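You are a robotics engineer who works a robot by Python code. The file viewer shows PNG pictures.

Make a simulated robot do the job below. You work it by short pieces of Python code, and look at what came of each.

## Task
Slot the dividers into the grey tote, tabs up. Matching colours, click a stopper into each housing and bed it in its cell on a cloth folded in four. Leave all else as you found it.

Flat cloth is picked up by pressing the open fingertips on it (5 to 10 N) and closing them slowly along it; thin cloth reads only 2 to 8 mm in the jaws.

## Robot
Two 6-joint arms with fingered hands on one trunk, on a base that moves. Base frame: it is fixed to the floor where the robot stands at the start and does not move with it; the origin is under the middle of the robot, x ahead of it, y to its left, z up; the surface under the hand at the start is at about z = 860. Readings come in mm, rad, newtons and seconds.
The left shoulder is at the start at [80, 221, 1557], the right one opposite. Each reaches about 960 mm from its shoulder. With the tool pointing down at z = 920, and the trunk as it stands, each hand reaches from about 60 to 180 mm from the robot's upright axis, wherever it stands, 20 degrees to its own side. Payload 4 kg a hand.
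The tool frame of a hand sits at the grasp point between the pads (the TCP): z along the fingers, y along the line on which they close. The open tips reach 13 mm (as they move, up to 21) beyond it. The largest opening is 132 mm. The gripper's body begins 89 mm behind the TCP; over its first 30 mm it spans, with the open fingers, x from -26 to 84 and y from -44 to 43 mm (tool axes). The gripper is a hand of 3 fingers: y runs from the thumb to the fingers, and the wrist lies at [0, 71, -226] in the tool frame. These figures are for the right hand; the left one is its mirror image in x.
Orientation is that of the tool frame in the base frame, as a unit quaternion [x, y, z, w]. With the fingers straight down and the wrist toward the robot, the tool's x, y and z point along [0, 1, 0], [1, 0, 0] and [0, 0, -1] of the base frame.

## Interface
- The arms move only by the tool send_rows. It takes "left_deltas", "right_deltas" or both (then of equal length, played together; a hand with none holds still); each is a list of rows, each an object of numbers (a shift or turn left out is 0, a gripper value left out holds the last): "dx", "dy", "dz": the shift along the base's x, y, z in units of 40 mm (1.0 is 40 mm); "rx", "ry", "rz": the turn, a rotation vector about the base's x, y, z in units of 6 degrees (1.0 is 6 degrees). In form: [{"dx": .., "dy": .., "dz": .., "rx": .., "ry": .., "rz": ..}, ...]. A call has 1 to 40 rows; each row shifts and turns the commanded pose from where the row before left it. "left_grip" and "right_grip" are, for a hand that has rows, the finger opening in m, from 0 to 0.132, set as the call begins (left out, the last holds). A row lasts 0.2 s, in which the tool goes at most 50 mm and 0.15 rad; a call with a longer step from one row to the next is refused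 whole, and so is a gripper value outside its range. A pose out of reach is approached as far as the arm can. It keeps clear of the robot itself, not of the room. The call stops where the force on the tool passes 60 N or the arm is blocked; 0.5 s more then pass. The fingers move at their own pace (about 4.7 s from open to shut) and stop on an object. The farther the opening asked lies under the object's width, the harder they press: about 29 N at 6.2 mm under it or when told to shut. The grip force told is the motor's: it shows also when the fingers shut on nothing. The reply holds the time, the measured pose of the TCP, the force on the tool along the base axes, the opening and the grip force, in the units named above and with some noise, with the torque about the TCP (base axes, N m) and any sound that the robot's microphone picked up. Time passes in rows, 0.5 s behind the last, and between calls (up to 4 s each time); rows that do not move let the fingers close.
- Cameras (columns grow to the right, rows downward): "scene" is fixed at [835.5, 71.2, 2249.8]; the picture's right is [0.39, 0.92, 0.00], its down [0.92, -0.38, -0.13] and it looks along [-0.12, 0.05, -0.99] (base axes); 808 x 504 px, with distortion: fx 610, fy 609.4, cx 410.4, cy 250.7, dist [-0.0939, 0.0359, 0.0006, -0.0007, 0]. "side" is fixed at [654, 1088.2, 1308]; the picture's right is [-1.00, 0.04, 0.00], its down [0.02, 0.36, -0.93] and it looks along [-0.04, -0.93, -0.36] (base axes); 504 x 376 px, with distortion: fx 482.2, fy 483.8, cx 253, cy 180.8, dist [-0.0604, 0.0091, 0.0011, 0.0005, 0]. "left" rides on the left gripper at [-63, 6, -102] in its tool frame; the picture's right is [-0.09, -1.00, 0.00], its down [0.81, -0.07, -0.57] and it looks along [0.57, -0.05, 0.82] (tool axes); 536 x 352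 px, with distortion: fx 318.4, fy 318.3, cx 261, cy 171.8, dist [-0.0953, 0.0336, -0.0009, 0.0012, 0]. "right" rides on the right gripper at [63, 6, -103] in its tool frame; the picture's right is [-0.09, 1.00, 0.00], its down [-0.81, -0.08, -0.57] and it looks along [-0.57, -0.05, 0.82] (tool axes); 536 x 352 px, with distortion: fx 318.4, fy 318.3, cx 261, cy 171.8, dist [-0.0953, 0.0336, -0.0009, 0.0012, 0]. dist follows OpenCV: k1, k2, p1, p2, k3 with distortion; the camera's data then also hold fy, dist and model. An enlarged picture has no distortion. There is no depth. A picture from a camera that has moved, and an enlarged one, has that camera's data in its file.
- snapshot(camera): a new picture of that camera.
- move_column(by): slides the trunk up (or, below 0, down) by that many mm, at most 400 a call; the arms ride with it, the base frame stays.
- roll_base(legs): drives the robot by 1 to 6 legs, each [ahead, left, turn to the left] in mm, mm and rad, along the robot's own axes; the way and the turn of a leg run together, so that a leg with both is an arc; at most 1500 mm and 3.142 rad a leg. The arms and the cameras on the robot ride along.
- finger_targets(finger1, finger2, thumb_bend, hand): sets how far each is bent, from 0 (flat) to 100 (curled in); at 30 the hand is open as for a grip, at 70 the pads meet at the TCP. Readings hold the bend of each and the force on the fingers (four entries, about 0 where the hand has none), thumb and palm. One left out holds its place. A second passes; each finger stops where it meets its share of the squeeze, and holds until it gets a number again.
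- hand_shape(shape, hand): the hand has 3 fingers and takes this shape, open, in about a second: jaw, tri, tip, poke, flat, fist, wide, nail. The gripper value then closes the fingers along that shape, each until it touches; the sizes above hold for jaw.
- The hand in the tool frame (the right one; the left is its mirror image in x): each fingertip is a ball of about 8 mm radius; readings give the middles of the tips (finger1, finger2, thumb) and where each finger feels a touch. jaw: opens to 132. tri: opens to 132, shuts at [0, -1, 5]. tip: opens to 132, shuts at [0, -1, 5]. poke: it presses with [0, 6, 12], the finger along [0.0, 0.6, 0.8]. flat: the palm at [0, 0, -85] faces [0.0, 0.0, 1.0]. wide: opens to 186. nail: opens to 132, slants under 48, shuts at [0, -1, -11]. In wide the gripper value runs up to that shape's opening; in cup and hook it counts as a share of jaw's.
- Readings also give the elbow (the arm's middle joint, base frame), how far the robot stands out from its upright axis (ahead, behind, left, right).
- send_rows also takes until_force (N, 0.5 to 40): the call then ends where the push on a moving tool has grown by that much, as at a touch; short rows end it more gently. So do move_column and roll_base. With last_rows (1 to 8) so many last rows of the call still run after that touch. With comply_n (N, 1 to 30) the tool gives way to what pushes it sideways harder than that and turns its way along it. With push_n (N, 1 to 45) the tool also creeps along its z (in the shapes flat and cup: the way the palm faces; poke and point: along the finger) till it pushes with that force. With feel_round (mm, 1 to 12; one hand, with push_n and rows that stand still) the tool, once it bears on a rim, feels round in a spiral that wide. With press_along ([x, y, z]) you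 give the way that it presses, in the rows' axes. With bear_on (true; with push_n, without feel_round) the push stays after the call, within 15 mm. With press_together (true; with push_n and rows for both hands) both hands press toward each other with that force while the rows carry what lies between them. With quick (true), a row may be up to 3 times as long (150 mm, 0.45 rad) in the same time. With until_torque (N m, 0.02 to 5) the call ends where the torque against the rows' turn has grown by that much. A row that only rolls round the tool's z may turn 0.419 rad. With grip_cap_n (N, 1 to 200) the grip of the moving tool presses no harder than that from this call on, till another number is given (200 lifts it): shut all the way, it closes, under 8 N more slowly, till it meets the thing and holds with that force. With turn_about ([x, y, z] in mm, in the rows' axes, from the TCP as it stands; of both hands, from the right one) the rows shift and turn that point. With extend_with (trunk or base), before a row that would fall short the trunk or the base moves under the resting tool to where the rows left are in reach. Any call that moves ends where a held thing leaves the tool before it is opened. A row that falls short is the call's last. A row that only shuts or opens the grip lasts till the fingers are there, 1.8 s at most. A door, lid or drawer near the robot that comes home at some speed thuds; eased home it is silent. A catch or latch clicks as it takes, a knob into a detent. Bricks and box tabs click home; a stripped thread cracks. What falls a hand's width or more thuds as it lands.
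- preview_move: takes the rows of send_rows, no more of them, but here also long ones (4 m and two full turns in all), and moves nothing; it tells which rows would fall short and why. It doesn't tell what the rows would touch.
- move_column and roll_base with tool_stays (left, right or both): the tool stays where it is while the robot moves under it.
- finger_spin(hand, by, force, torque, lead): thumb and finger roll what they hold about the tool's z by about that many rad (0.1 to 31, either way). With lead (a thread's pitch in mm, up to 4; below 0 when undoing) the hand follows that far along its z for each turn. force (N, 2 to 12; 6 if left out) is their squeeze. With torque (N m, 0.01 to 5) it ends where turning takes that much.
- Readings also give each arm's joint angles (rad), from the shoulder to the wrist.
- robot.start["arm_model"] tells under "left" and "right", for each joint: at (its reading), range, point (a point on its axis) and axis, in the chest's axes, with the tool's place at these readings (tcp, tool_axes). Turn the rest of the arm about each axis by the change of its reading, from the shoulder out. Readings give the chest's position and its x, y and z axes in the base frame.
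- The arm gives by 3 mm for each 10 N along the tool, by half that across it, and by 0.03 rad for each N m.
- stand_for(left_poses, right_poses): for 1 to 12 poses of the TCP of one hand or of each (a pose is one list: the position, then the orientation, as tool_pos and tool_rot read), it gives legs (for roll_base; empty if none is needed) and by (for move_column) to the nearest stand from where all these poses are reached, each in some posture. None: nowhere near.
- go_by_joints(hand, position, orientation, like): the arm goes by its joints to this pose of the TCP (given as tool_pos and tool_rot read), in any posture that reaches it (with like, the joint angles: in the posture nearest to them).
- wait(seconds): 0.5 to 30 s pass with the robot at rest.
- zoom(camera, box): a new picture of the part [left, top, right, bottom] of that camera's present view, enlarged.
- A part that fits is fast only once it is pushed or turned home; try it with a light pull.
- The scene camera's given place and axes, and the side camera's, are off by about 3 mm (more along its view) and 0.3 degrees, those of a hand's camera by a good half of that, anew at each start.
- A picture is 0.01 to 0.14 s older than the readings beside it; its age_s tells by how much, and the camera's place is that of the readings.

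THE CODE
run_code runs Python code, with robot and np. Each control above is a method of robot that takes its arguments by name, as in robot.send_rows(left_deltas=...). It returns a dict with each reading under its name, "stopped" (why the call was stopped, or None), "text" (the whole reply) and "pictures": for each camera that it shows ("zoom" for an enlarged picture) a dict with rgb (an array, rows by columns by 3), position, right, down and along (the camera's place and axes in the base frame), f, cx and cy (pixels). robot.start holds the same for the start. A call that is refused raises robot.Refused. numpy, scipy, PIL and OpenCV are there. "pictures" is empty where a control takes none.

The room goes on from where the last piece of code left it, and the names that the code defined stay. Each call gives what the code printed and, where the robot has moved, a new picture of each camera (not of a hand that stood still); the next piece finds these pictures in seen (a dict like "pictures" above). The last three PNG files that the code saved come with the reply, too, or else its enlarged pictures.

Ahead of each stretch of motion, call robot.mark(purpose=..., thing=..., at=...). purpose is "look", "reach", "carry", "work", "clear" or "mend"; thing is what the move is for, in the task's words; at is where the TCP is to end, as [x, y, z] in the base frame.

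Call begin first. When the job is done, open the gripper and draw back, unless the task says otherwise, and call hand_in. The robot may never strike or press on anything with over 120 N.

Request:
begin()

```text
The code runs in /workdir/runs/start0.
t: 0.0
left_tool_pos: [442.6, 594.1, 968.6]
left_tool_rot: [0.707, 0.707, 0.0, 0.0]
left_contact_force: [0.0, 0.0, 0.0]
left_ft_torque: [0.0, 0.0, 0.0]
left_width: 131.8
left_grip_force: 0.1
left_shape: jaw
left_bend: [30.0, 30.0, 30.0]
left_finger forces: [0.0, 0.0, 0.0, 0.0, 0.1, 0.0]
left_fingertips: [[-12.2, 74.3, 4.5], [12.9, 73.7, 5.3], [0.2, -74.6, 4.7]]
left_joint angles: [0.714, 0.555, 0.0, 0.946, -0.483, -2.014, -0.81]
left_elbow: [254.0, 371.0, 1258.0]
right_tool_pos: [625.8, -226.6, 969.2]
right_tool_rot: [0.706, 0.708, -0.001, 0.001]
right_contact_force: [0.0, 0.0, 0.0]
right_ft_torque: [0.0, 0.0, 0.0]
right_width: 131.8
right_grip_force: 0.1
right_shape: jaw
right_bend: [30.0, 30.0, 30.0]
right_finger forces: [0.1, 0.0, 0.0, 0.0, 0.1, 0.0]
right_fingertips: [[12.8, 74.4, 5.3], [-11.5, 74.0, 5.2], [0.4, -74.3, 3.4]]
right_joint angles: [0.01, 0.777, 0.0, 0.55, -0.009, -2.023, -0.012]
right_elbow: [370.0, -224.0, 1316.0]
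trunk travel left (down, up): [-809.0, 31.0]
robot x, y, heading: [-1.9, -5.6, 0.006]
stands out: [750.0, 290.0, 650.0, 290.0]
chest position: [5.0, 1.5, 1556.8]
chest axes: [[1.0, 0.0, -0.0032], [0.0, 1.0, -0.001], [0.0032, 0.001, 1.0]]
at 0 s; pictures: scene, right, left, side
```

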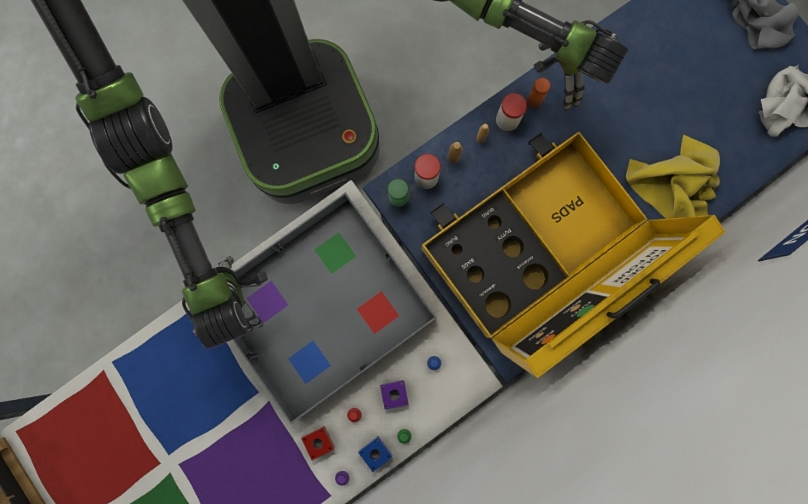

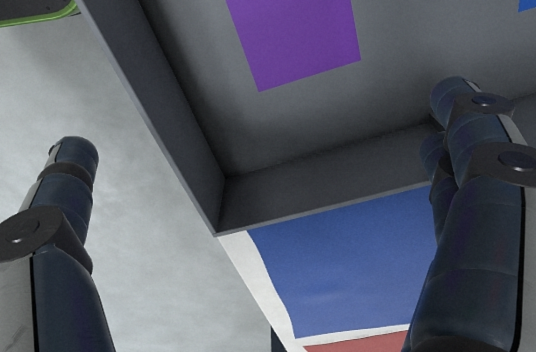

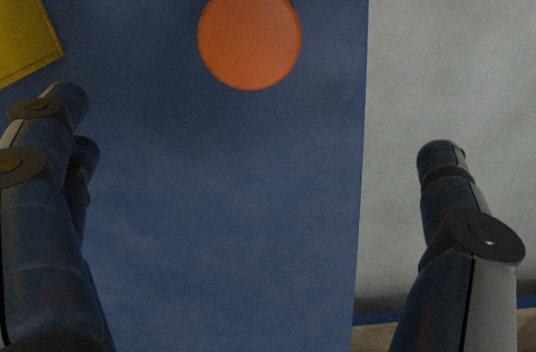

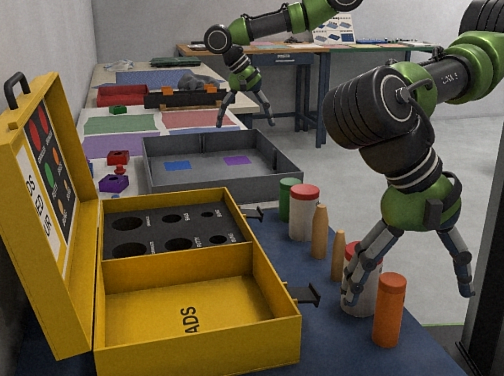

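```python
import json
print(robot.start.keys())
print(robot.start['text'] if 'text' in robot.start else '')
for k,v in robot.start['pictures'].items():
    print(k, {a:(b if a!='rgb' else b.shape) for a,b in v.items()})
print(json.dumps(robot.start['arm_model'],default=lambda o: o.tolist()))
from PIL import Image
def save(p,name):
    Image.fromarray(np.asarray(p['rgb']).astype(np.uint8)).save(name)
r=robot.zoom(camera='side',box=[70,50,290,215]); save(r['pictures']['zoom'],'a.png')
print({a:(b if a!='rgb' else b.shape) for a,b in r['pictures']['zoom'].items()})
r=robot.zoom(camera='scene',box=[200,170,520,504]); save(r['pictures']['zoom'],'b.png')
r=robot.zoom(camera='scene',box=[0,280,360,504]); save(r['pictures']['zoom'],'c.png')
```

```text
dict_keys(['stopped', 'text', 't', 'left_tool_pos', 'left_tool_rot', 'left_contact_force', 'left_ft_torque', 'left_width', 'left_grip_force', 'left_shape', 'left_bend', 'left_finger forces', 'left_fingertips', 'left_joint angles', 'left_elbow', 'right_tool_pos', 'right_tool_rot', 'right_contact_force', 'right_ft_torque', 'right_width', 'right_grip_force', 'right_shape', 'right_bend', 'right_finger forces', 'right_fingertips', 'right_joint angles', 'right_elbow', 'trunk travel left (down, up)', 'robot x, y, heading', 'stands out', 'chest position', 'chest axes', 'pictures', 'arm_model'])
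t: 0.0
left_tool_pos: [442.6, 594.1, 968.6]
left_tool_rot: [0.707, 0.707, 0.0, 0.0]
left_contact_force: [0.0, 0.0, 0.0]
left_ft_torque: [0.0, 0.0, 0.0]
left_width: 131.8
left_grip_force: 0.1
left_shape: jaw
left_bend: [30.0, 30.0, 30.0]
left_finger forces: [0.0, 0.0, 0.0, 0.0, 0.1, 0.0]
left_fingertips: [[-12.2, 74.3, 4.5], [12.9, 73.7, 5.3], [0.2, -74.6, 4.7]]
left_joint angles: [0.714, 0.555, 0.0, 0.946, -0.483, -2.014, -0.81]
left_elbow: [254.0, 371.0, 1258.0]
right_tool_pos: [625.8, -226.6, 969.2]
right_tool_rot: [0.706, 0.708, -0.001, 0.001]
right_contact_force: [0.0, 0.0, 0.0]
right_ft_torque: [0.0, 0.0, 0.0]
right_width: 131.8
right_grip_force: 0.1
right_shape: jaw
right_bend: [30.0, 30.0, 30.0]
right_finger forces: [0.1, 0.0, 0.0, 0.0, 0.1, 0.0]
right_fingertips: [[12.8, 74.4, 5.3], [-11.5, 74.0, 5.2], [0.4, -74.3, 3.4]]
right_joint angles: [0.01, 0.777, 0.0, 0.55, -0.009, -2.023, -0.012]
right_elbow: [370.0, -224.0, 1316.0]
trunk travel left (down, up): [-809.0, 31.0]
robot x, y, heading: [-1.9, -5.6, 0.006]
stands out: [750.0, 290.0, 650.0, 290.0]
chest position: [5.0, 1.5, 1556.8]
chest axes: [[1.0, 0.0, -0.0032], [0.0, 1.0, -0.001], [0.0032, 0.001, 1.0]]
scene {'position': array([ 835.5,   71.2, 2249.8]), 'right': array([0.385 , 0.9229, 0.    ]), 'down': array([ 0.9154, -0.3819, -0.1269]), 'along': array([-0.1171,  0.0488, -0.9919]), 'f': 610.0, 'cx': 410.4, 'cy': 250.7, 'fy': 609.4, 'dist': array([-0.0939,  0.0359,  0.0006, -0.0007,  0.    ]), 'model': 'radial', 'age_s': 0.113, 'rgb': (504, 808, 3)}
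right {'position': array([ 630.8, -163.9, 1071.7]), 'right': array([ 0.9959, -0.091 , -0.0021]), 'down': array([-0.0731, -0.8136,  0.5767]), 'along': array([-0.0541, -0.5743, -0.8168]), 'f': 318.4, 'cx': 261.0, 'cy': 171.8, 'fy': 318.3, 'dist': array([-0.0953,  0.0336, -0.0009,  0.0012,  0.    ]), 'model': 'radial', 'age_s': 0.096, 'rgb': (352, 536, 3)}
left {'position': array([ 448.6,  530. , 1071.3]), 'right': array([-0.9957, -0.0926,  0.0018]), 'down': array([-0.0748,  0.8152,  0.5743]), 'along': array([-0.0547,  0.5717, -0.8187]), 'f': 318.4, 'cx': 261.0, 'cy': 171.8, 'fy': 318.3, 'dist': array([-0.0953,  0.0336, -0.0009,  0.0012,  0.    ]), 'model': 'radial', 'age_s': 0.11, 'rgb': (352, 536, 3)}
side {'position': array([ 654. , 1088.2, 1308. ]), 'right': array([-0.9991,  0.0414,  0.    ]), 'down': array([ 0.0151,  0.3636, -0.9314]), 'along': array([-0.0386, -0.9306, -0.364 ]), 'f': 482.2, 'cx': 253.0, 'cy': 180.8, 'fy': 483.8, 'dist': array([-0.0604,  0.0091,  0.0011,  0.0005,  0.    ]), 'model': 'radial', 'age_s': 0.084, 'rgb': (376, 504, 3)}
{"left": {"at": [0.71384, 0.55467, 0.0, 0.94667, -0.48398, -2.01428, -0.80931], "range": [[-1.8675, 1.8675], [-1.15192, 2.16421], [0.0, 0.0], [0.03491, 2.56563], [-2.86234, 2.86234], [-2.00713, 2.00713], [-3.00197, 3.00197]], "point": [[74.7, 219.2, 104.2], [75.0, 219.3, 0.6], [120.1, 258.2, -94.9], [249.6, 370.0, -297.5], [330.3, 439.8, -342.6], [505.7, 591.7, -358.1], [461.0, 591.9, -412.0]], "axis": [[-0.0032, -0.001, 1.0], [0.6548, -0.7558, 0.0014], [0.0, 0.0, 0.0], [0.6548, -0.7558, 0.0014], [-0.7542, -0.6532, 0.0665], [0.5566, -0.6898, -0.463], [0.6382, -0.0018, 0.7698]], "slides": [false, false, false, false, false, false, false], "tcp": [436.3, 592.2, -584.1], "tool_axes": [[0.0008, 1.0, 0.0016], [1.0, -0.0009, 0.0059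], [0.0059, 0.0016, -1.0]]}, "right": {"at": [0.01082, 0.77737, 0.0, 0.54978, -0.00855, -2.02266, -0.01257], "range": [[-1.8675, 1.8675], [-1.15192, 2.16421], [0.0, 0.0], [0.03491, 2.56563], [-2.86234, 2.86234], [-2.00713, 2.00713], [-3.00197, 3.00197]], "point": [[74.7, -222.5, 103.8], [75.0, -222.4, 0.2], [154.2, -223.1, -79.8], [365.8, -225.2, -239.6], [463.1, -226.2, -302.5], [688.9, -228.6, -357.9], [644.2, -228.6, -411.8]], "axis": [[0.0032, 0.001, -1.0], [-0.0108, -0.9999, -0.001], [0.0, 0.0, 0.0], [-0.0108, -0.9999, -0.001], [0.9712, -0.0102, -0.2382], [-0.0087, -0.9999, 0.0073], [-0.6384, -0.0001, -0.7697]], "slides": [false, false, false, false, false, false, false], "tcp": [619.5, -228.5, -583.9], "tool_axes": [[-0.001, 1.0, 0.0008], [1.0, 0.001, 0.0058], [0.0058, 0.0008, -1.0]]}}
{'position': array([ 654. , 1088.2, 1308. ]), 'right': array([-0.9991,  0.0414,  0.    ]), 'down': array([ 0.0151,  0.3636, -0.9314]), 'along': array([-0.0386, -0.9306, -0.364 ]), 'f': 1088.9, 'cx': 419.5, 'cy': 298.8, 'age_s': 0.084, 'rgb': (376, 504, 3)}
at 0 s; pictures: a.png, b.png, c.png
```

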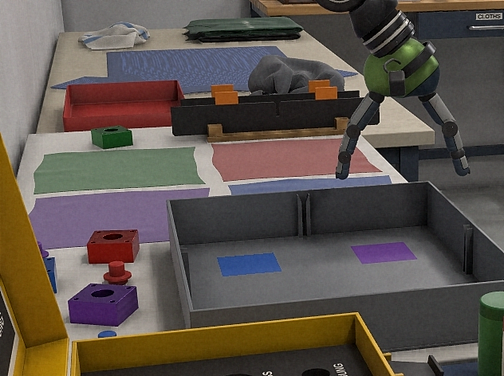

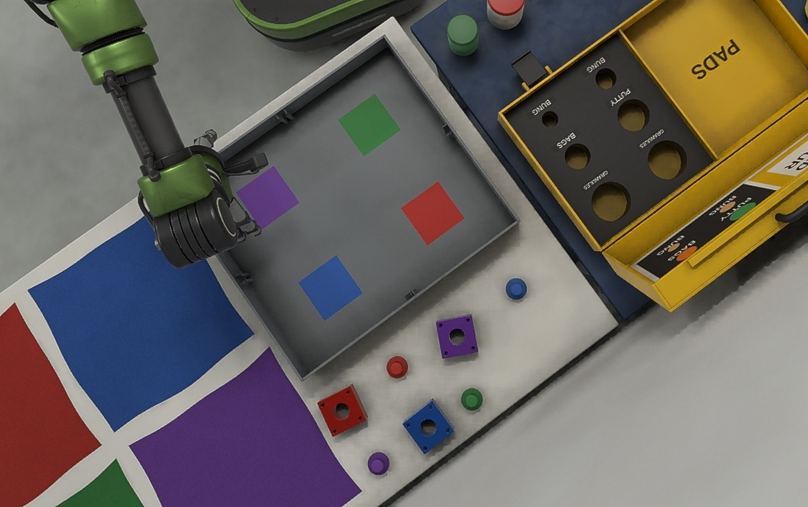

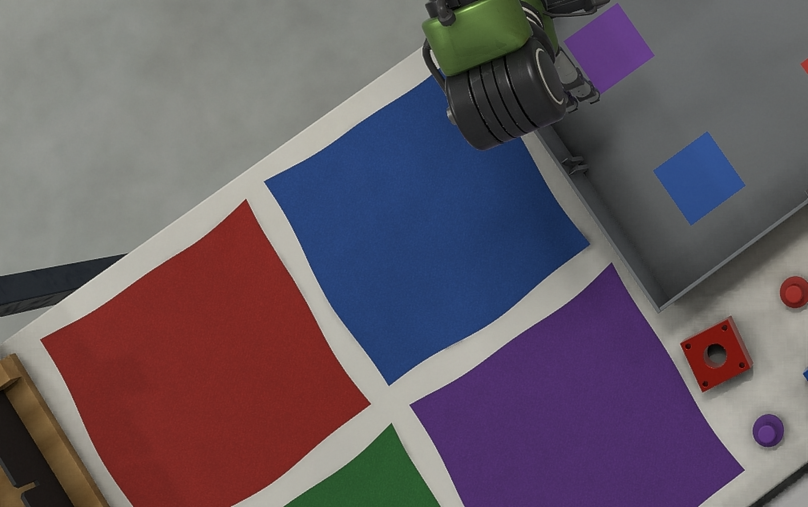

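```python
import cv2
from scipy.spatial.transform import Rotation as Rot
np.set_printoptions(precision=2,suppress=True,linewidth=160)
def camK(p):
    return np.array([[p['f'],0,p['cx']],[0,p.get('fy',p['f']),p['cy']],[0,0,1.]])
def camD(p):
    return np.array(p['dist'],float) if 'dist' in p and p['dist'] is not None else np.zeros(5)
def camR(p):
    return np.array([p['right'],p['down'],p['along']],float)
def proj(p,X):
    X=np.atleast_2d(np.array(X,float))
    c=(X-np.array(p['position']))@camR(p).T
    x=c[:,0]/c[:,2]; y=c[:,1]/c[:,2]
    k1,k2,p1,p2,k3=camD(p)
    r2=x*x+y*y
    rad=1+k1*r2+k2*r2*r2+k3*r2**3
    xd=x*rad+2*p1*x*y+p2*(r2+2*x*x); yd=y*rad+p1*(r2+2*y*y)+2*p2*x*y
    K=camK(p)
    return np.stack([K[0,0]*xd+K[0,2],K[1,1]*yd+K[1,2]],1)
def ray(p,uv):
    uv=np.array(uv,float).reshape(-1,1,2)
    n=cv2.undistortPointsIter(uv,camK(p),camD(p),None,None,(cv2.TERM_CRITERIA_COUNT|cv2.TERM_CRITERIA_EPS,50,1e-9)).reshape(-1,2)
    d=np.c_[n,np.ones(len(n))]@camR(p)
    return d/np.linalg.norm(d,axis=1,keepdims=True)
def onz(p,uv,z):
    d=ray(p,uv); o=np.array(p['position'],float)
    t=(z-o[2])/d[:,2]
    return o+d*t[:,None]
def tri(obs):
    A=np.zeros((3,3));b=np.zeros(3)
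    for p,uv in obs:
        d=ray(p,uv)[0];M=np.eye(3)-np.outer(d,d);A+=M;b+=M@np.array(p['position'],float)
    X=np.linalg.solve(A,b)
    return X,[np.linalg.norm(proj(p,X)[0]-np.array(uv)) for p,uv in obs]
def ortho(p,x0,x1,y0,y1,z,s=1.0,grid=50,name=None):
    # picture: up = +x, left = +y
    H=int((x1-x0)*s);W=int((y1-y0)*s)
    ys=y1-(np.arange(W)+.5)/s; xs=x1-(np.arange(H)+.5)/s
    Y,X=np.meshgrid(ys,xs)
    P=np.c_[X.ravel(),Y.ravel(),np.full(X.size,z)]
    uv=proj(p,P).astype(np.float32)
    c=(P-np.array(p['position']))@camR(p).T
    bad=(c[:,2]<=0)|(np.hypot(c[:,0],c[:,1])/np.maximum(c[:,2],1e-6)>1.3)
    uv[bad]=-10
    im=cv2.remap(np.asarray(p['rgb']).astype(np.uint8),uv[:,0].reshape(H,W),uv[:,1].reshape(H,W),cv2.INTER_CUBIC)
    if grid:
        ov=im.copy()
        for x in np.arange(np.ceil(x0/grid)*grid,x1,grid):
            v=int((x1-x)*s); cv2.line(ov,(0,v),(W,v),(255,255,0),1)
        for y in np.arange(np.ceil(y0/grid)*grid,y1,grid):
            u=int((y1-y)*s); cv2.line(ov,(u,0),(u,H),(255,255,0),1)
        im=cv2.addWeighted(ov,.3,im,.7,0)
        for x in np.arange(np.ceil(x0/grid)*grid,x1,grid):
            v=int((x1-x)*s); cv2.putText(im,str(int(x)),(2,v-2),cv2.FONT_HERSHEY_SIMPLEX,.35,(255,255,255),1)
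        for y in np.arange(np.ceil(y0/grid)*grid,y1,grid):
            u=int((y1-y)*s); cv2.putText(im,str(int(y)),(u+1,10),cv2.FONT_HERSHEY_SIMPLEX,.35,(255,255,255),1)
    if name: Image.fromarray(im).save(name)
    return im
def zoom(cam,box,name=None):
    p=robot.zoom(camera=cam,box=[int(b) for b in box])['pictures']['zoom']
    if name: save(p,name)
    return p
S0=robot.start['pictures']
ortho(S0['scene'],200,1400,-1100,500,860,0.8,100,'a.png')
z1=zoom('side',[135,75,235,125],'b.png')
z2=zoom('side',[260,0,420,80],'c.png')
```

```text
at 0 s; pictures: a.png, b.png, c.png
```

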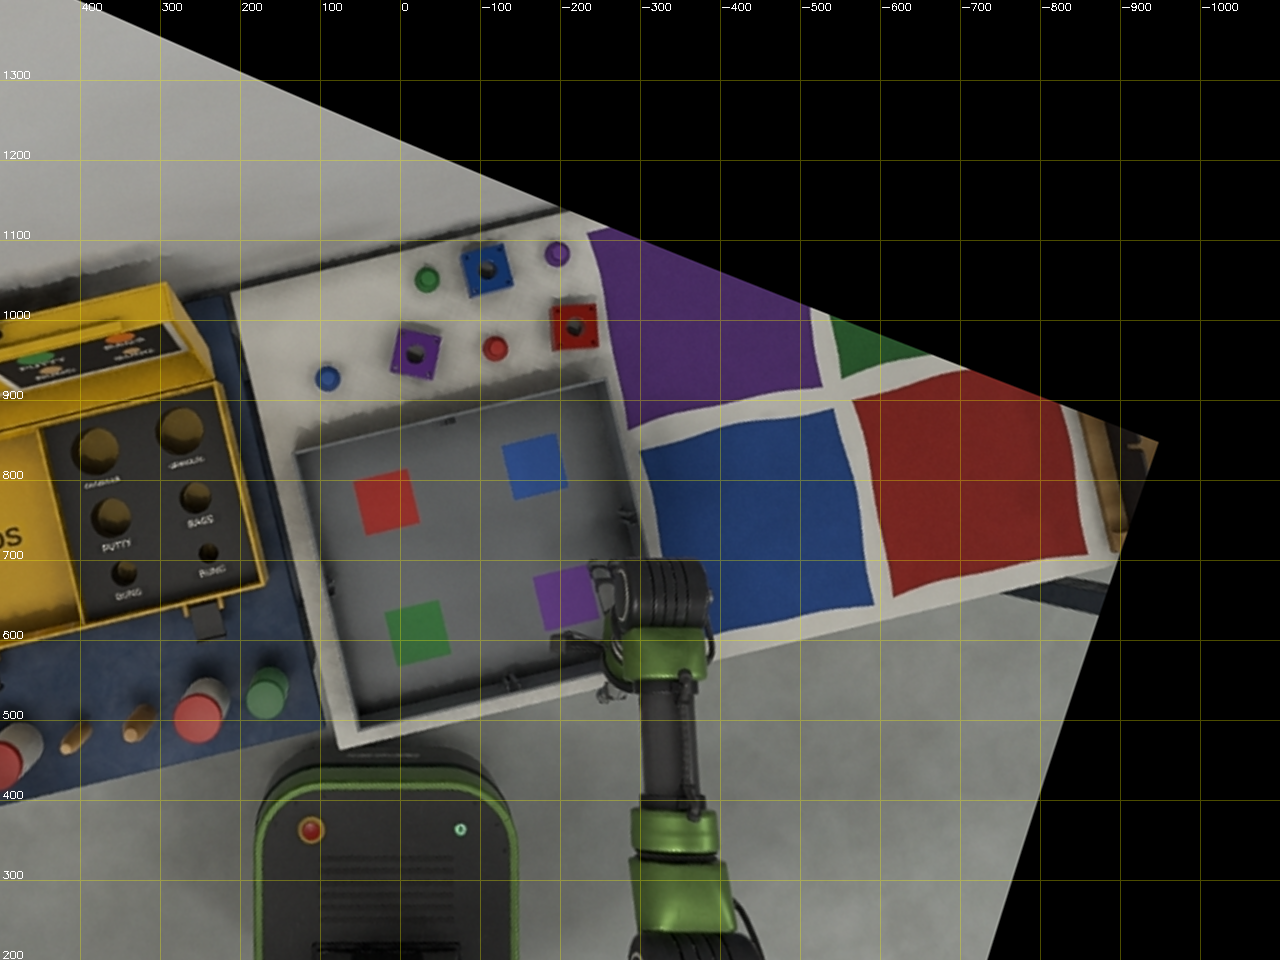

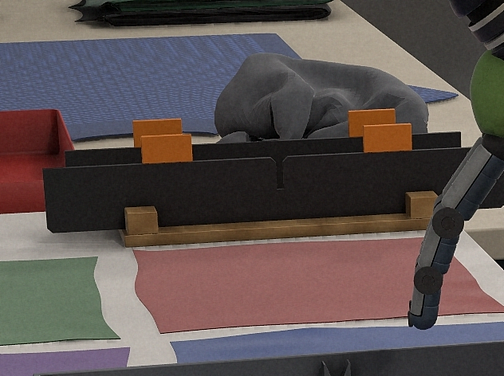

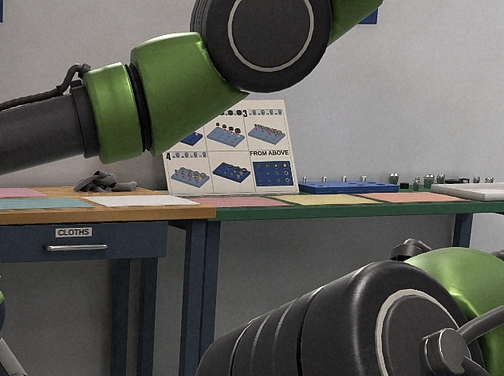

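```python
za=zoom('scene',[295,405,430,495],'a.png')
zb=zoom('side',[85,140,170,203],'b.png')
zc=zoom('side',[135,120,305,215],'c.png')
```

```text
at 0 s; pictures: a.png, b.png, c.png
```

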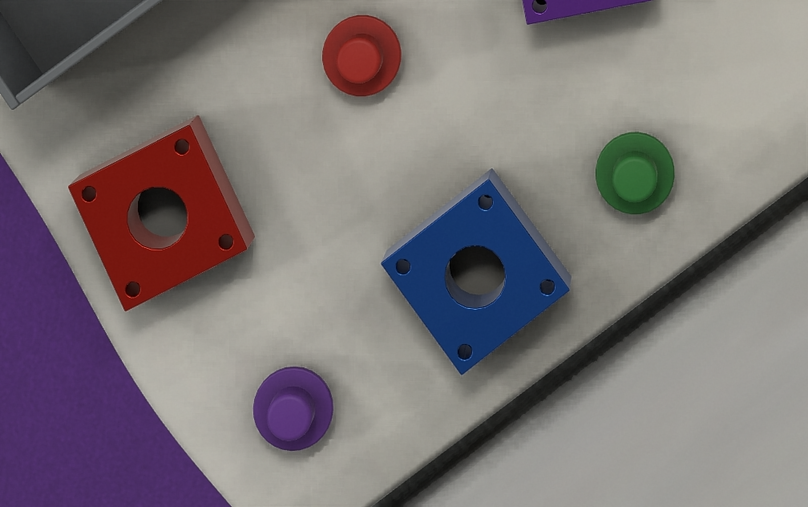

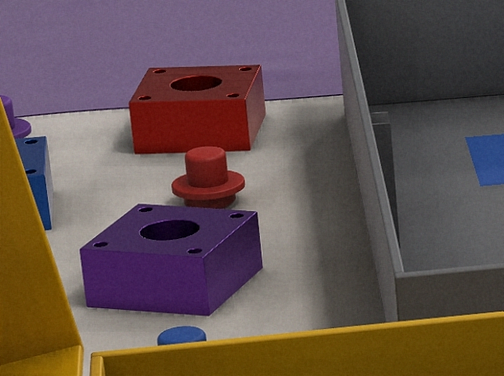

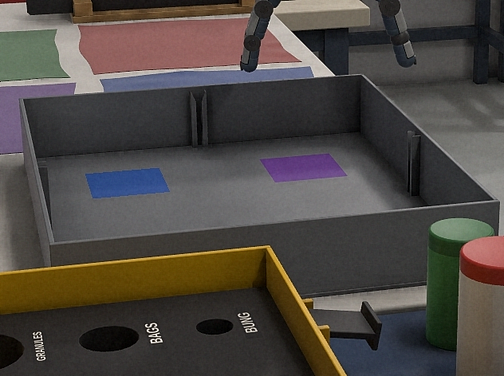

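```python
zd=zoom('side',[95,75,179,138],'a.png')
ze=zoom('side',[165,70,249,133],'b.png')
zf=zoom('scene',[0,420,135,504],'c.png')
```

```text
at 0 s; pictures: a.png, b.png, c.png
```

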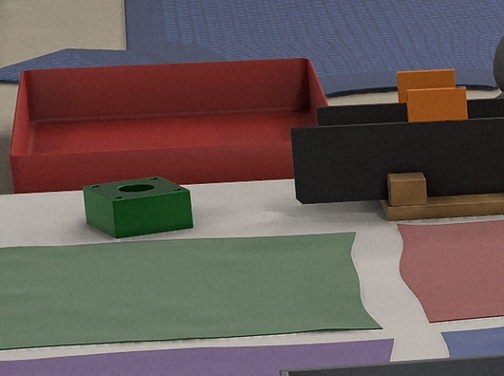

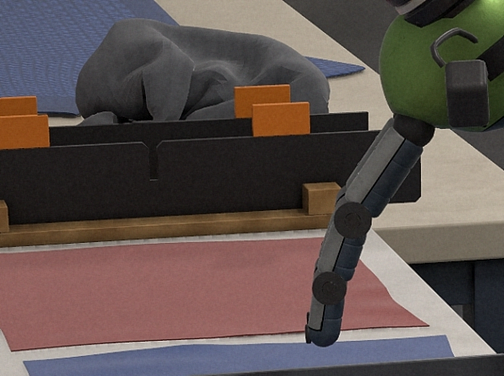

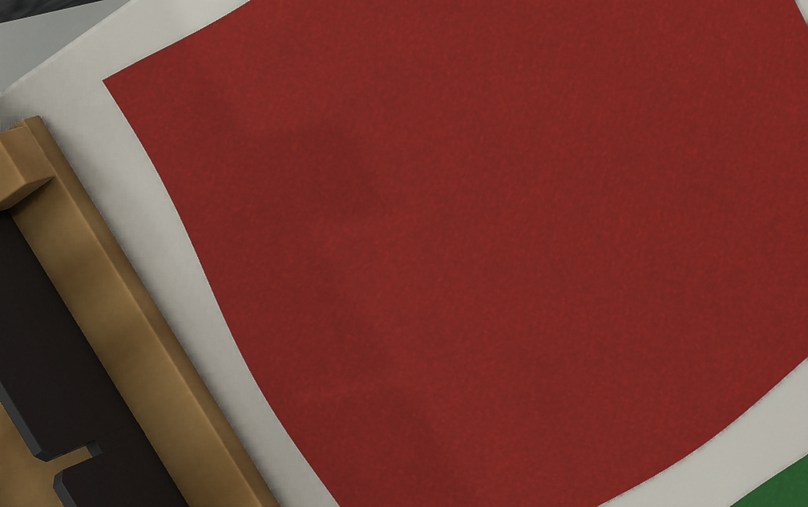

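```python
def multi(ps,name,cols=2):
    ims=[np.asarray(p['rgb']).astype(np.uint8) if isinstance(p,dict) else p for p in ps]
    h=max(i.shape[0] for i in ims);w=max(i.shape[1] for i in ims)
    rows=(len(ims)+cols-1)//cols
    out=np.zeros((rows*h,cols*w,3),np.uint8)
    for k,i in enumerate(ims):
        out[(k//cols)*h:(k//cols)*h+i.shape[0],(k%cols)*w:(k%cols)*w+i.shape[1]]=i
    Image.fromarray(out).save(name)
def zat(cam,X,half,p=None):
    p=p or S0[cam]
    u,v=proj(p,X)[0]
    H,W=p['rgb'].shape[:2]
    hw=half;hh=half*H/W
    u=np.clip(u,hw,W-hw);v=np.clip(v,hh,H-hh)
    return zoom(cam,[round(u-hw),round(v-hh),round(u+hw),round(v+hh)])
g1=zoom('scene',[255,175,390,259],'a.png')
g2=zoom('scene',[335,290,470,374],'b.png')
g3=zoom('scene',[220,340,355,424],'c.png')
g4=zoom('scene',[320,200,455,284])
```

```text
at 0 s; pictures: a.png, b.png, c.png
```

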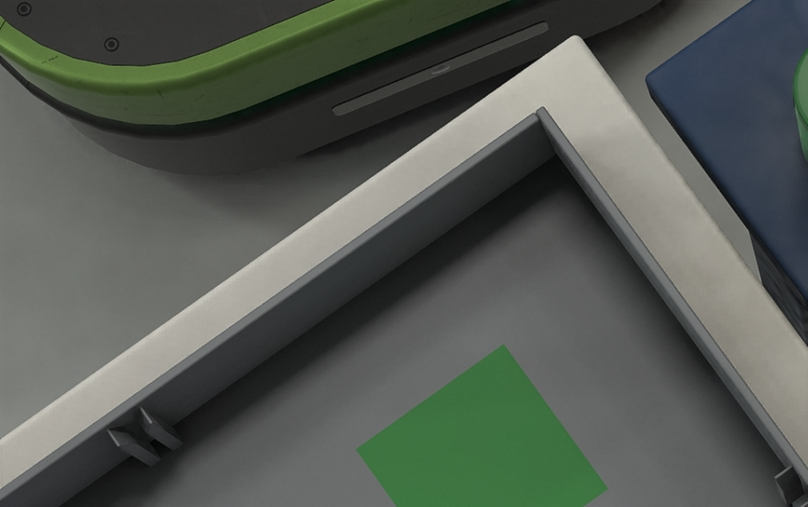

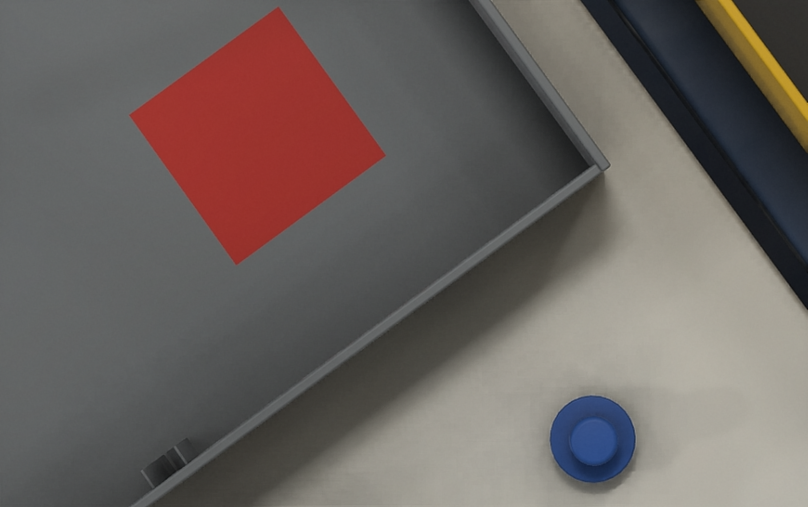

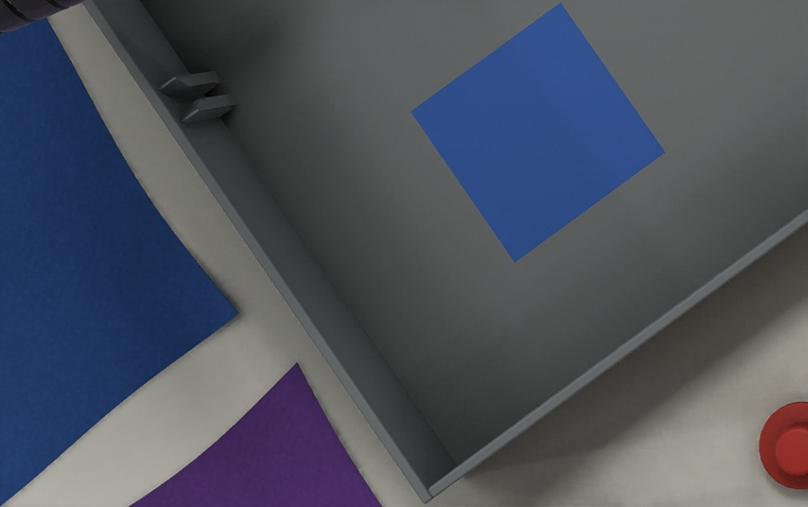

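```python
for n,a,b in [('c far +x',(g3,(427,502)),(zc,(19,98))),('c near +x',(g2,(609,166)),(zc,(50,243))),('c near -x',(g1,(541,107)),(zc,(500,199))),
   ('blue1',(g3,(515,262)),(zc,(85,173))),('blue2',(g3,(412,111)),(zc,(161,168))),('blue3',(g3,(561,3)),(zc,(170,191))),('blue4',(g3,(665,152)),(zc,(93,198))),
   ('redH far+x',(za,(125,310)),(zb,(148,67))),('redH far-x',(za,(68,186)),(zb,(262,64))),('redH near-x',(za,(192,124)),(zb,(251,98))),('redH near+x',(za,(248,248)),(zb,(129,102))),
   ('red knob',(za,(359,60)),(zb,(206,151))),('red flange',(za,(361.5,55.5)),(zb,(208,181)))]:
    print(n,*tri([a,b]))
print(onz(zb,[(135,153),(251,150),(86,306),(209,315),(262,267)],860))
```

```text
c far +x [ 921.35 -242.57  926.18] [np.float64(12.08782190379389), np.float64(4.530050070701025)]
c near +x [832.9  132.48 925.69] [np.float64(8.308355331920708), np.float64(4.1970185759807705)]
c near -x [498.2   53.34 924.43] [np.float64(10.668546056252143), np.float64(5.1489271192025035)]
blue1 [ 855.83 -193.77  865.87] [np.float64(10.910763145839663), np.float64(4.3723913820090425)]
blue2 [ 786.8  -209.81  864.14] [np.float64(13.822104006777291), np.float64(5.506273396416136)]
blue3 [ 771.87 -141.96  865.09] [np.float64(10.805514895447065), np.float64(4.520974157808659)]
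blue4 [ 839.68 -126.03  865.28] [np.float64(10.491683255216131), np.float64(4.429814482880564)]
redH far+x [1014.01 -239.3   887.81] [np.float64(9.737133445693049), np.float64(7.916607268861592)]
redH far-x [ 960.24 -242.97  887.36] [np.float64(11.247159149552727), np.float64(9.157935946106925)]
redH near-x [ 955.8  -188.64  887.78] [np.float64(14.08415428218063), np.float64(11.98709282894095)]
redH near+x [1010.49 -185.53  887.72] [np.float64(10.264431440491066), np.float64(8.708684262028765)]
red knob [ 960.07 -117.65  886.45] [np.float64(10.050984629980244), np.float64(9.006060024111713)]
red flange [ 960.43 -117.98  871.99] [np.float64(9.288940244087103), np.float64(8.364640278295758)]
[[1008.15 -192.02  860.  ]
 [ 953.83 -194.06  860.  ]
 [ 982.76   -1.46  860.  ]
 [ 929.87   10.34  860.  ]
 [ 918.68  -42.21  860.  ]]
at 0 s; pictures: none, as the robot has not moved
```

```python
TH=np.radians(13.25); O=np.array([709.5,-95.,0])
EV=np.array([np.cos(TH),np.sin(TH),0]); EL=np.array([-np.sin(TH),np.cos(TH),0]); EZ=np.array([0,0,1.])
MT=np.array([EV,EL,EZ])
def toT(X): return (np.array(X,float)-O)@MT.T
def toB(T): return np.array(T,float)@MT+O
def onl(p,uv,l):
    d=ray(p,uv)@MT.T; o=toT(p['position'])
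    return o+d*((l-o[1])/d[:,1])[:,None]
def onv(p,uv,v):
    d=ray(p,uv)@MT.T; o=toT(p['position'])
    return o+d*((v-o[0])/d[:,0])[:,None]
X,e=tri([(zf,(92,447)),(z1,(283,189))]); print('slot bottom',toT(X),e)
X,e=tri([(zf,(103,80)),(ze,(397,285))]); print('red corner?',toT(X),e)
X,e=tri([(zf,(54,178)),(z1,(411,198))]); print('block',toT(X),e)
print('rack base front edge on table',toT(onz(z1,[(124,248),(420,235)],861)))
print('rack base scene',toT(onz(zf,[(40,117),(280,505)],861)),toT(onz(zf,[(24,121),(248,505)],871)))
for l in (-790,-800,-810):
    print(l,'front div',onl(z1,[(43,168),(47,230),(142,136),(192,134),(192,162),(363,125),(411,123),(412,150),(279,158),(281,189),(472,147)],l))
print('green housing',toT(onz(zd,[(115,238),(193,228),(86,224)],861)))
print('green cloth',toT(onz(zd,[(383,329),(354,232),(0,247),(0,349)],861)))
print('hand cam: patch',toT(onz(S0['right'],[(258,92),(361,60)],864)), 'tote top corner',toT(onz(S0['right'],[(215,237)],925)))
```

```text
slot bottom [ -58.61 -795.4   896.37] [np.float64(18.286070387808852), np.float64(8.616103107831444)]
red corner? [-207.77 -768.73  816.65] [np.float64(48.562586536818415), np.float64(28.71231440640806)]
block [-156.82 -758.99  890.37] [np.float64(20.712365828004938), np.float64(9.945259533169061)]
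rack base front edge on table [[  67.79 -772.64  861.  ]
 [-170.78 -754.    861.  ]]
rack base scene [[-179.09 -771.38  861.  ]
 [   5.84 -771.05  861.  ]] [[-179.07 -770.87  871.  ]
 [  -0.46 -774.79  871.  ]]
-790 front div [[ 125.25 -790.    925.33]
 [ 126.17 -790.    875.44]
 [  45.94 -790.    946.74]
 [   6.18 -790.    946.34]
 [   7.54 -790.    923.83]
 [-133.05 -790.    946.71]
 [-173.03 -790.    946.38]
 [-173.24 -790.    924.13]
 [ -62.93 -790.    923.34]
 [ -63.36 -790.    897.88]
 [-224.01 -790.    923.99]]
-800 front div [[ 124.78 -800.    923.37]
 [ 125.71 -800.    873.23]
 [  45.06 -800.    944.89]
 [   5.1  -800.    944.49]
 [   6.47 -800.    921.87]
 [-134.84 -800.    944.86]
 [-175.02 -800.    944.53]
 [-175.24 -800.    922.16]
 [ -64.36 -800.    921.37]
 [ -64.79 -800.    895.78]
 [-226.27 -800.    922.02]]
-810 front div [[ 124.31 -810.    921.41]
 [ 125.24 -810.    871.02]
 [  44.18 -810.    943.04]
 [   4.02 -810.    942.64]
 [   5.4  -810.    919.9 ]
 [-136.64 -810.    943.01]
 [-177.02 -810.    942.68]
 [-177.24 -810.    920.2 ]
 [ -65.8  -810.    919.4 ]
 [ -66.23 -810.    893.68]
 [-228.52 -810.    920.06]]
green housing [[ 246.55 -773.9   861.  ]
 [ 195.55 -789.37  861.  ]
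 [ 265.17 -820.96  861.  ]]
green cloth [[  95.88 -494.97  861.  ]
 [  91.78 -748.36  861.  ]
 [ 319.63 -768.29  861.  ]
 [ 312.83 -510.54  861.  ]]
hand cam: patch [[-120.12 -124.2   864.  ]
 [ -49.55 -124.22  864.  ]] tote top corner [[-171.36 -187.92  925.  ]]
at 0 s; pictures: none, as the robot has not moved
```

```python
from scipy.optimize import least_squares
AM=robot.start['arm_model']
def fk(hand,q):
    m=AM[hand]; R=np.eye(3); t=np.zeros(3); pts=[]
    for i in range(7):
        a=np.array(m['axis'][i]); p=np.array(m['point'][i])
        pts.append(R@p+t)
        if np.linalg.norm(a)<.5: continue
        Ri=Rot.from_rotvec(a/np.linalg.norm(a)*(q[i]-m['at'][i])).as_matrix()
        t=R@(p-Ri@p)+t; R=R@Ri
    return R@np.array(m['tcp'])+t, R@np.array(m['tool_axes']).T, np.array(pts)
IDX=[0,1,3,4,5,6]
def ik(hand,pos,Rm,chest,q0=None):
    # chest=(position, heading)
    cp,ch=chest; Rc=Rot.from_euler('z',ch).as_matrix()
    p=Rc.T@(np.array(pos)-cp); Rt=Rc.T@Rm
    rg=np.array(AM[hand]['range'])[IDX]
    def f(x):
        q=np.zeros(7);q[IDX]=x
        a,b,_=fk(hand,q)
        return np.r_[a-p,200*Rot.from_matrix(b@Rt.T).as_rotvec()]
    if q0 is None: q0=[0,.6,0,.8,0,-.5,0]
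    x0=np.clip(np.array(q0)[IDX],rg[:,0]+1e-3,rg[:,1]-1e-3)
    s=least_squares(f,x0,bounds=(rg[:,0],rg[:,1]),max_nfev=60)
    q=np.zeros(7);q[IDX]=s.x
    return q,np.linalg.norm(s.fun)
def Rdown(head_deg,tilt=0,roll=0):
    # head: bench-frame heading of the thumb side (tool -y); tilt>0 swings the tips toward the thumb side's heading
    h=TH+np.radians(head_deg)
    f=np.array([np.cos(h),np.sin(h),0]); y=-f; z=-EZ; x=np.cross(y,z)
    R=np.array([x,y,z]).T
    return R@Rot.from_euler('x',tilt,degrees=True).as_matrix()@Rot.from_euler('y',roll,degrees=True).as_matrix()
print(Rdown(0,20)[:,2]@MT.T)
def stand(v,l,z,hd=0): return (toB([v,l,z]),TH+np.radians(hd))
def ikall(hand,T,R,ch):
    sols=[]
    for q4 in (-2.2,-.8,.8,2.2):
      for q5 in (-1,1):
        for q6 in (-2,0,2):
            q,e=ik(hand,toB(T),R,ch,[0,.6,0,.8,q4,q5,q6])
            if e<1 and not any(np.abs(q-s).max()<.05 for s in sols): sols.append(q)
    return sols
for h in ('left','right'):
    a,b,pts=fk(h,robot.start[h+'_joint angles']); print(a+robot.start['chest position'],robot.start[h+'_tool_pos'])
ch=stand(-500,-330,1450)
for n,T,hd in [('rack',[-60,-800,910],-90),('rack',[-60,-800,910],90),('tote',[0,-25,900],0),('tote',[-35,0,900],90),('tote',[-35,0,900],-90),('cloth',[-50,-440,870],0)]:
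    print(n,hd); 
    for s in ikall('right',T,Rdown(hd),ch): print('   ',s)
```

```text
[ 0.34  0.   -0.94]
[441.43 593.57 972.62] [442.6, 594.1, 968.6]
[ 624.29 -226.71  972.78] [625.8, -226.6, 969.2]
rack -90
    [ 0.45  0.07  0.    1.77 -0.62 -1.51 -2.09]
    [0.45 0.07 0.   1.77 2.52 1.51 1.05]
rack 90
tote 0
    [-0.98  0.86  0.    0.5  -0.67 -1.04 -1.91]
    [-0.98  0.86  0.    0.5   2.47  1.04  1.24]
tote 90
    [-0.89  0.75  0.    0.7  -2.62  0.95 -0.88]
    [-0.89  0.75  0.    0.7   0.52 -0.95  2.26]
tote -90
cloth 0
    [-0.35 -0.15  0.    1.9  -0.25 -1.09 -2.75]
at 0 s; pictures: none, as the robot has not moved
```

```python
zg=zoom('side',[200,60,360,180],'a.png')
zh=zoom('scene',[440,40,620,152],'b.png')
zi=zoom('scene',[0,370,135,454],'c.png')
print('orange top',tri([(S0['scene'],(542,85)),(S0['side'],(391,281))]), tri([(S0['scene'],(542,85)),(S0['left'],(249,38))]))
print('red cap',tri([(S0['scene'],(514,105)),(S0['side'],(363,250))]))
```

```text
orange top (array([449.08, 552.8 , 953.42]), [np.float64(0.16586616333584442), np.float64(0.3248230431612819)]) (array([449.77, 554.17, 952.68]), [np.float64(0.5546098477182725), np.float64(3.723033645149991)])
red cap (array([468.  , 474.02, 955.9 ]), [np.float64(0.6432732940275587), np.float64(1.011076764993758)])
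at 0 s; pictures: a.png, b.png, c.png
```

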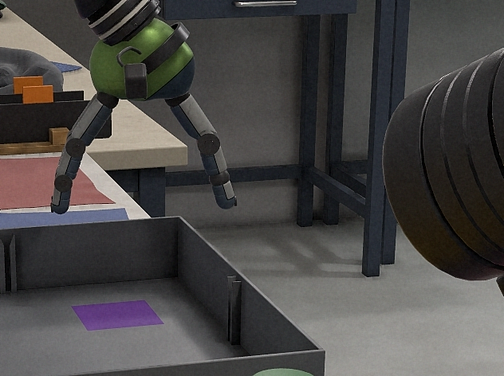

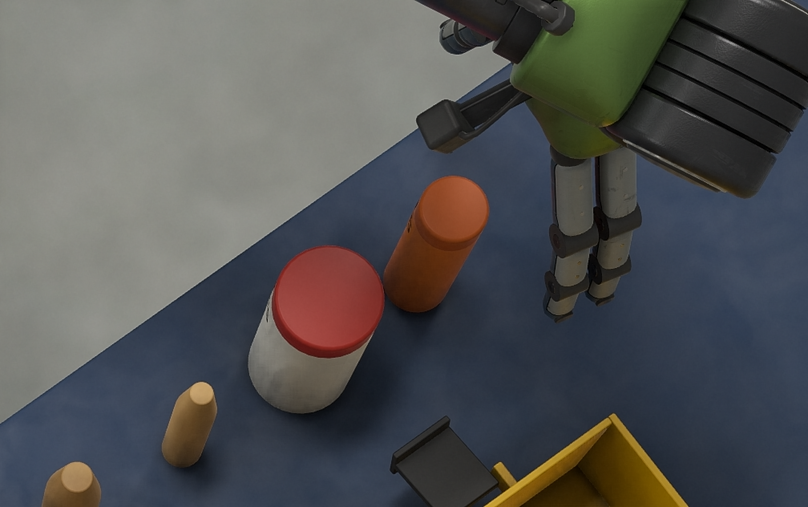

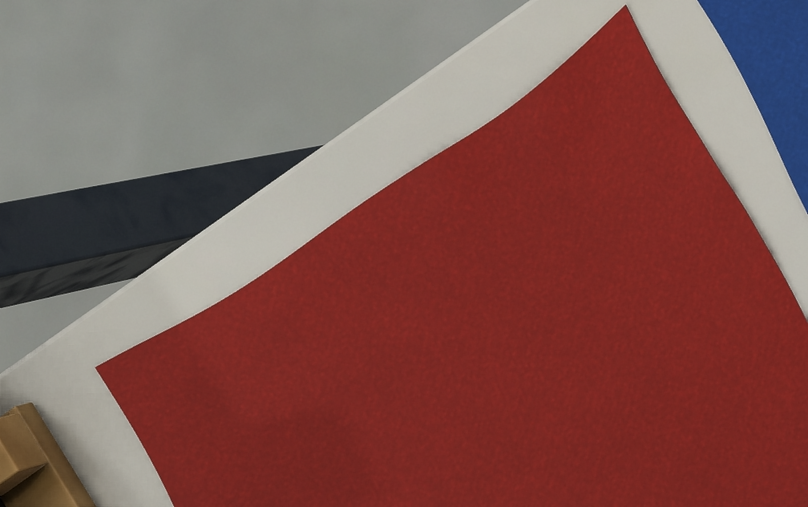

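```python
for z in (860,840,880): print(z,toT(onz(zg,[(187,148),(108,152)],z)))
print('leg',tri([(zi,(0,240)),(zg,(152,190))]))
for z in (800,600,400): print(z,toT(onz(zi,[(0,203),(0,275),(0,306)],z)))
print('our table right end',toT(onz(zd,[(0,193),(290,181)],861)))
print('far table leg',toT(onz(zg,[(372,276)],0)))

def quat2R(q): return Rot.from_quat(q).as_matrix()
ST={'last':robot.start}
def upd(r):
    ST['last']=r; return r
def pose(h):
    r=ST['last']; return np.array(r[h+'_tool_pos'],float),quat2R(r[h+'_tool_rot'])
def chest():
    r=ST['last']; ax=np.array(r['chest axes']); return np.array(r['chest position'],float),np.arctan2(ax[0][1],ax[0][0])
def headof(R):
    f=-R[:,1]; return np.degrees(np.arctan2(f@EL,f@EV))
def check(h,poses,ch=None,q0=None,verbose=False):
    ch=ch or chest(); q=np.array(q0 if q0 is not None else ST['last'][h+'_joint angles'],float)
    rg=np.array(AM[h]['range']); worst=0; marg=9
    for i,(p,R) in enumerate(poses):
        q,e=ik(h,p,R,ch,q); worst=max(worst,e)
        m=np.minimum(q-rg[:,0],rg[:,1]-q)[IDX].min(); marg=min(marg,m)
        if verbose: print(i,toT(p),round(headof(R)),q,round(e,1))
    return worst,marg,q
ch=chest()
print('left');
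p0,R0=pose('left'); print(toT(p0),headof(R0))
p0,R0=pose('right'); print(toT(p0),headof(R0))
for z in (1580,1557,1500,1450):
  for st in ((-500,-330),(-500,-400),(-460,-330)):
    ch=stand(*st,z); out=[]
    for T,hd in [([-60,-800,910],-90),([-60,-830,1030],-90),([0,-25,1030],0),([0,-25,890],0)]:
        q,e=ik('right',toB(T),Rdown(hd),ch,[0,.6,0,.8,-.6,-1.3,-2]); out.append((round(e),round(q[3],2),round(q[5],2)))
    print(z,st,out)
```

```text
860 [[-347.06 -753.12  860.  ]
 [-239.12 -758.35  860.  ]]
840 [[-372.25 -838.73  840.  ]
 [-259.49 -844.18  840.  ]]
880 [[-321.87 -667.52  880.  ]
 [-218.75 -672.51  880.  ]]
leg (array([ 613.46, -927.34,  794.53]), [np.float64(53.371601783761115), np.float64(16.5155577816375)])
800 [[-273.01 -779.92  800.  ]
 [-247.44 -795.17  800.  ]
 [-236.47 -801.71  800.  ]]
600 [[-332.85 -905.85  600.  ]
 [-303.75 -923.2   600.  ]
 [-291.26 -930.64  600.  ]]
400 [[ -392.68 -1031.77   400.  ]
 [ -360.05 -1051.22   400.  ]
 [ -346.06 -1059.57   400.  ]]
our table right end [[ 324.06 -936.26  861.  ]
 [ 123.11 -920.8   861.  ]]
far table leg [[-1474.89 -2684.83     0.  ]]
left
[-101.85  731.93  968.6 ] 166.75
[-111.63 -108.91  969.2 ] 166.91208098070413
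1580 (-500, -330) [(0, np.float64(1.38), np.float64(-1.2)), (0, np.float64(1.7), np.float64(-1.44)), (0, np.float64(0.5), np.float64(-1.04)), (53, np.float64(0.21), np.float64(-0.65))]
1580 (-500, -400) [(0, np.float64(1.46), np.float64(-1.31)), (0, np.float64(1.79), np.float64(-1.54)), (33, np.float64(0.21), np.float64(-0.86)), (91, np.float64(0.21), np.float64(-0.61))]
1580 (-460, -330) [(0, np.float64(1.49), np.float64(-1.18)), (0, np.float64(1.81), np.float64(-1.43)), (0, np.float64(0.76), np.float64(-1.16)), (38, np.float64(0.21), np.float64(-0.71))]
1557 (-500, -330) [(0, np.float64(1.46), np.float64(-1.26)), (0, np.float64(1.76), np.float64(-1.5)), (0, np.float64(0.66), np.float64(-1.12)), (41, np.float64(0.21), np.float64(-0.69))]
1557 (-500, -400) [(0, np.float64(1.54), np.float64(-1.37)), (0, np.float64(1.85), np.float64(-1.6)), (26, np.float64(0.21), np.float64(-0.91)), (80, np.float64(0.21), np.float64(-0.65))]
1557 (-460, -330) [(0, np.float64(1.57), np.float64(-1.24)), (0, np.float64(1.86), np.float64(-1.48)), (0, np.float64(0.86), np.float64(-1.23)), (27, np.float64(0.21), np.float64(-0.76))]
1500 (-500, -330) [(0, np.float64(1.64), np.float64(-1.39)), (0, np.float64(1.88), np.float64(-1.63)), (0, np.float64(0.88), np.float64(-1.28)), (16, np.float64(0.21), np.float64(-0.81))]
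1500 (-500, -400) [(0, np.float64(1.72), np.float64(-1.5)), (0, np.float64(1.97), np.float64(-1.73)), (11, np.float64(0.21), np.float64(-1.02)), (55, np.float64(0.21), np.float64(-0.75))]
1500 (-460, -330) [(0, np.float64(1.75), np.float64(-1.37)), (0, np.float64(1.98), np.float64(-1.62)), (0, np.float64(1.03), np.float64(-1.37)), (3, np.float64(0.21), np.float64(-0.88))]
1450 (-500, -330) [(0, np.float64(1.77), np.float64(-1.51)), (0, np.float64(1.96), np.float64(-1.75)), (0, np.float64(1.01), np.float64(-1.4)), (0, np.float64(0.39), np.float64(-0.98))]
1450 (-500, -400) [(0, np.float64(1.85), np.float64(-1.61)), (0, np.float64(2.06), np.float64(-1.84)), (0, np.float64(0.21), np.float64(-1.11)), (36, np.float64(0.21), np.float64(-0.84))]
1450 (-460, -330) [(0, np.float64(1.88), np.float64(-1.49)), (0, np.float64(2.07), np.float64(-1.75)), (0, np.float64(1.14), np.float64(-1.48)), (0, np.float64(0.7), np.float64(-1.13))]
at 0 s; pictures: none, as the robot has not moved
```

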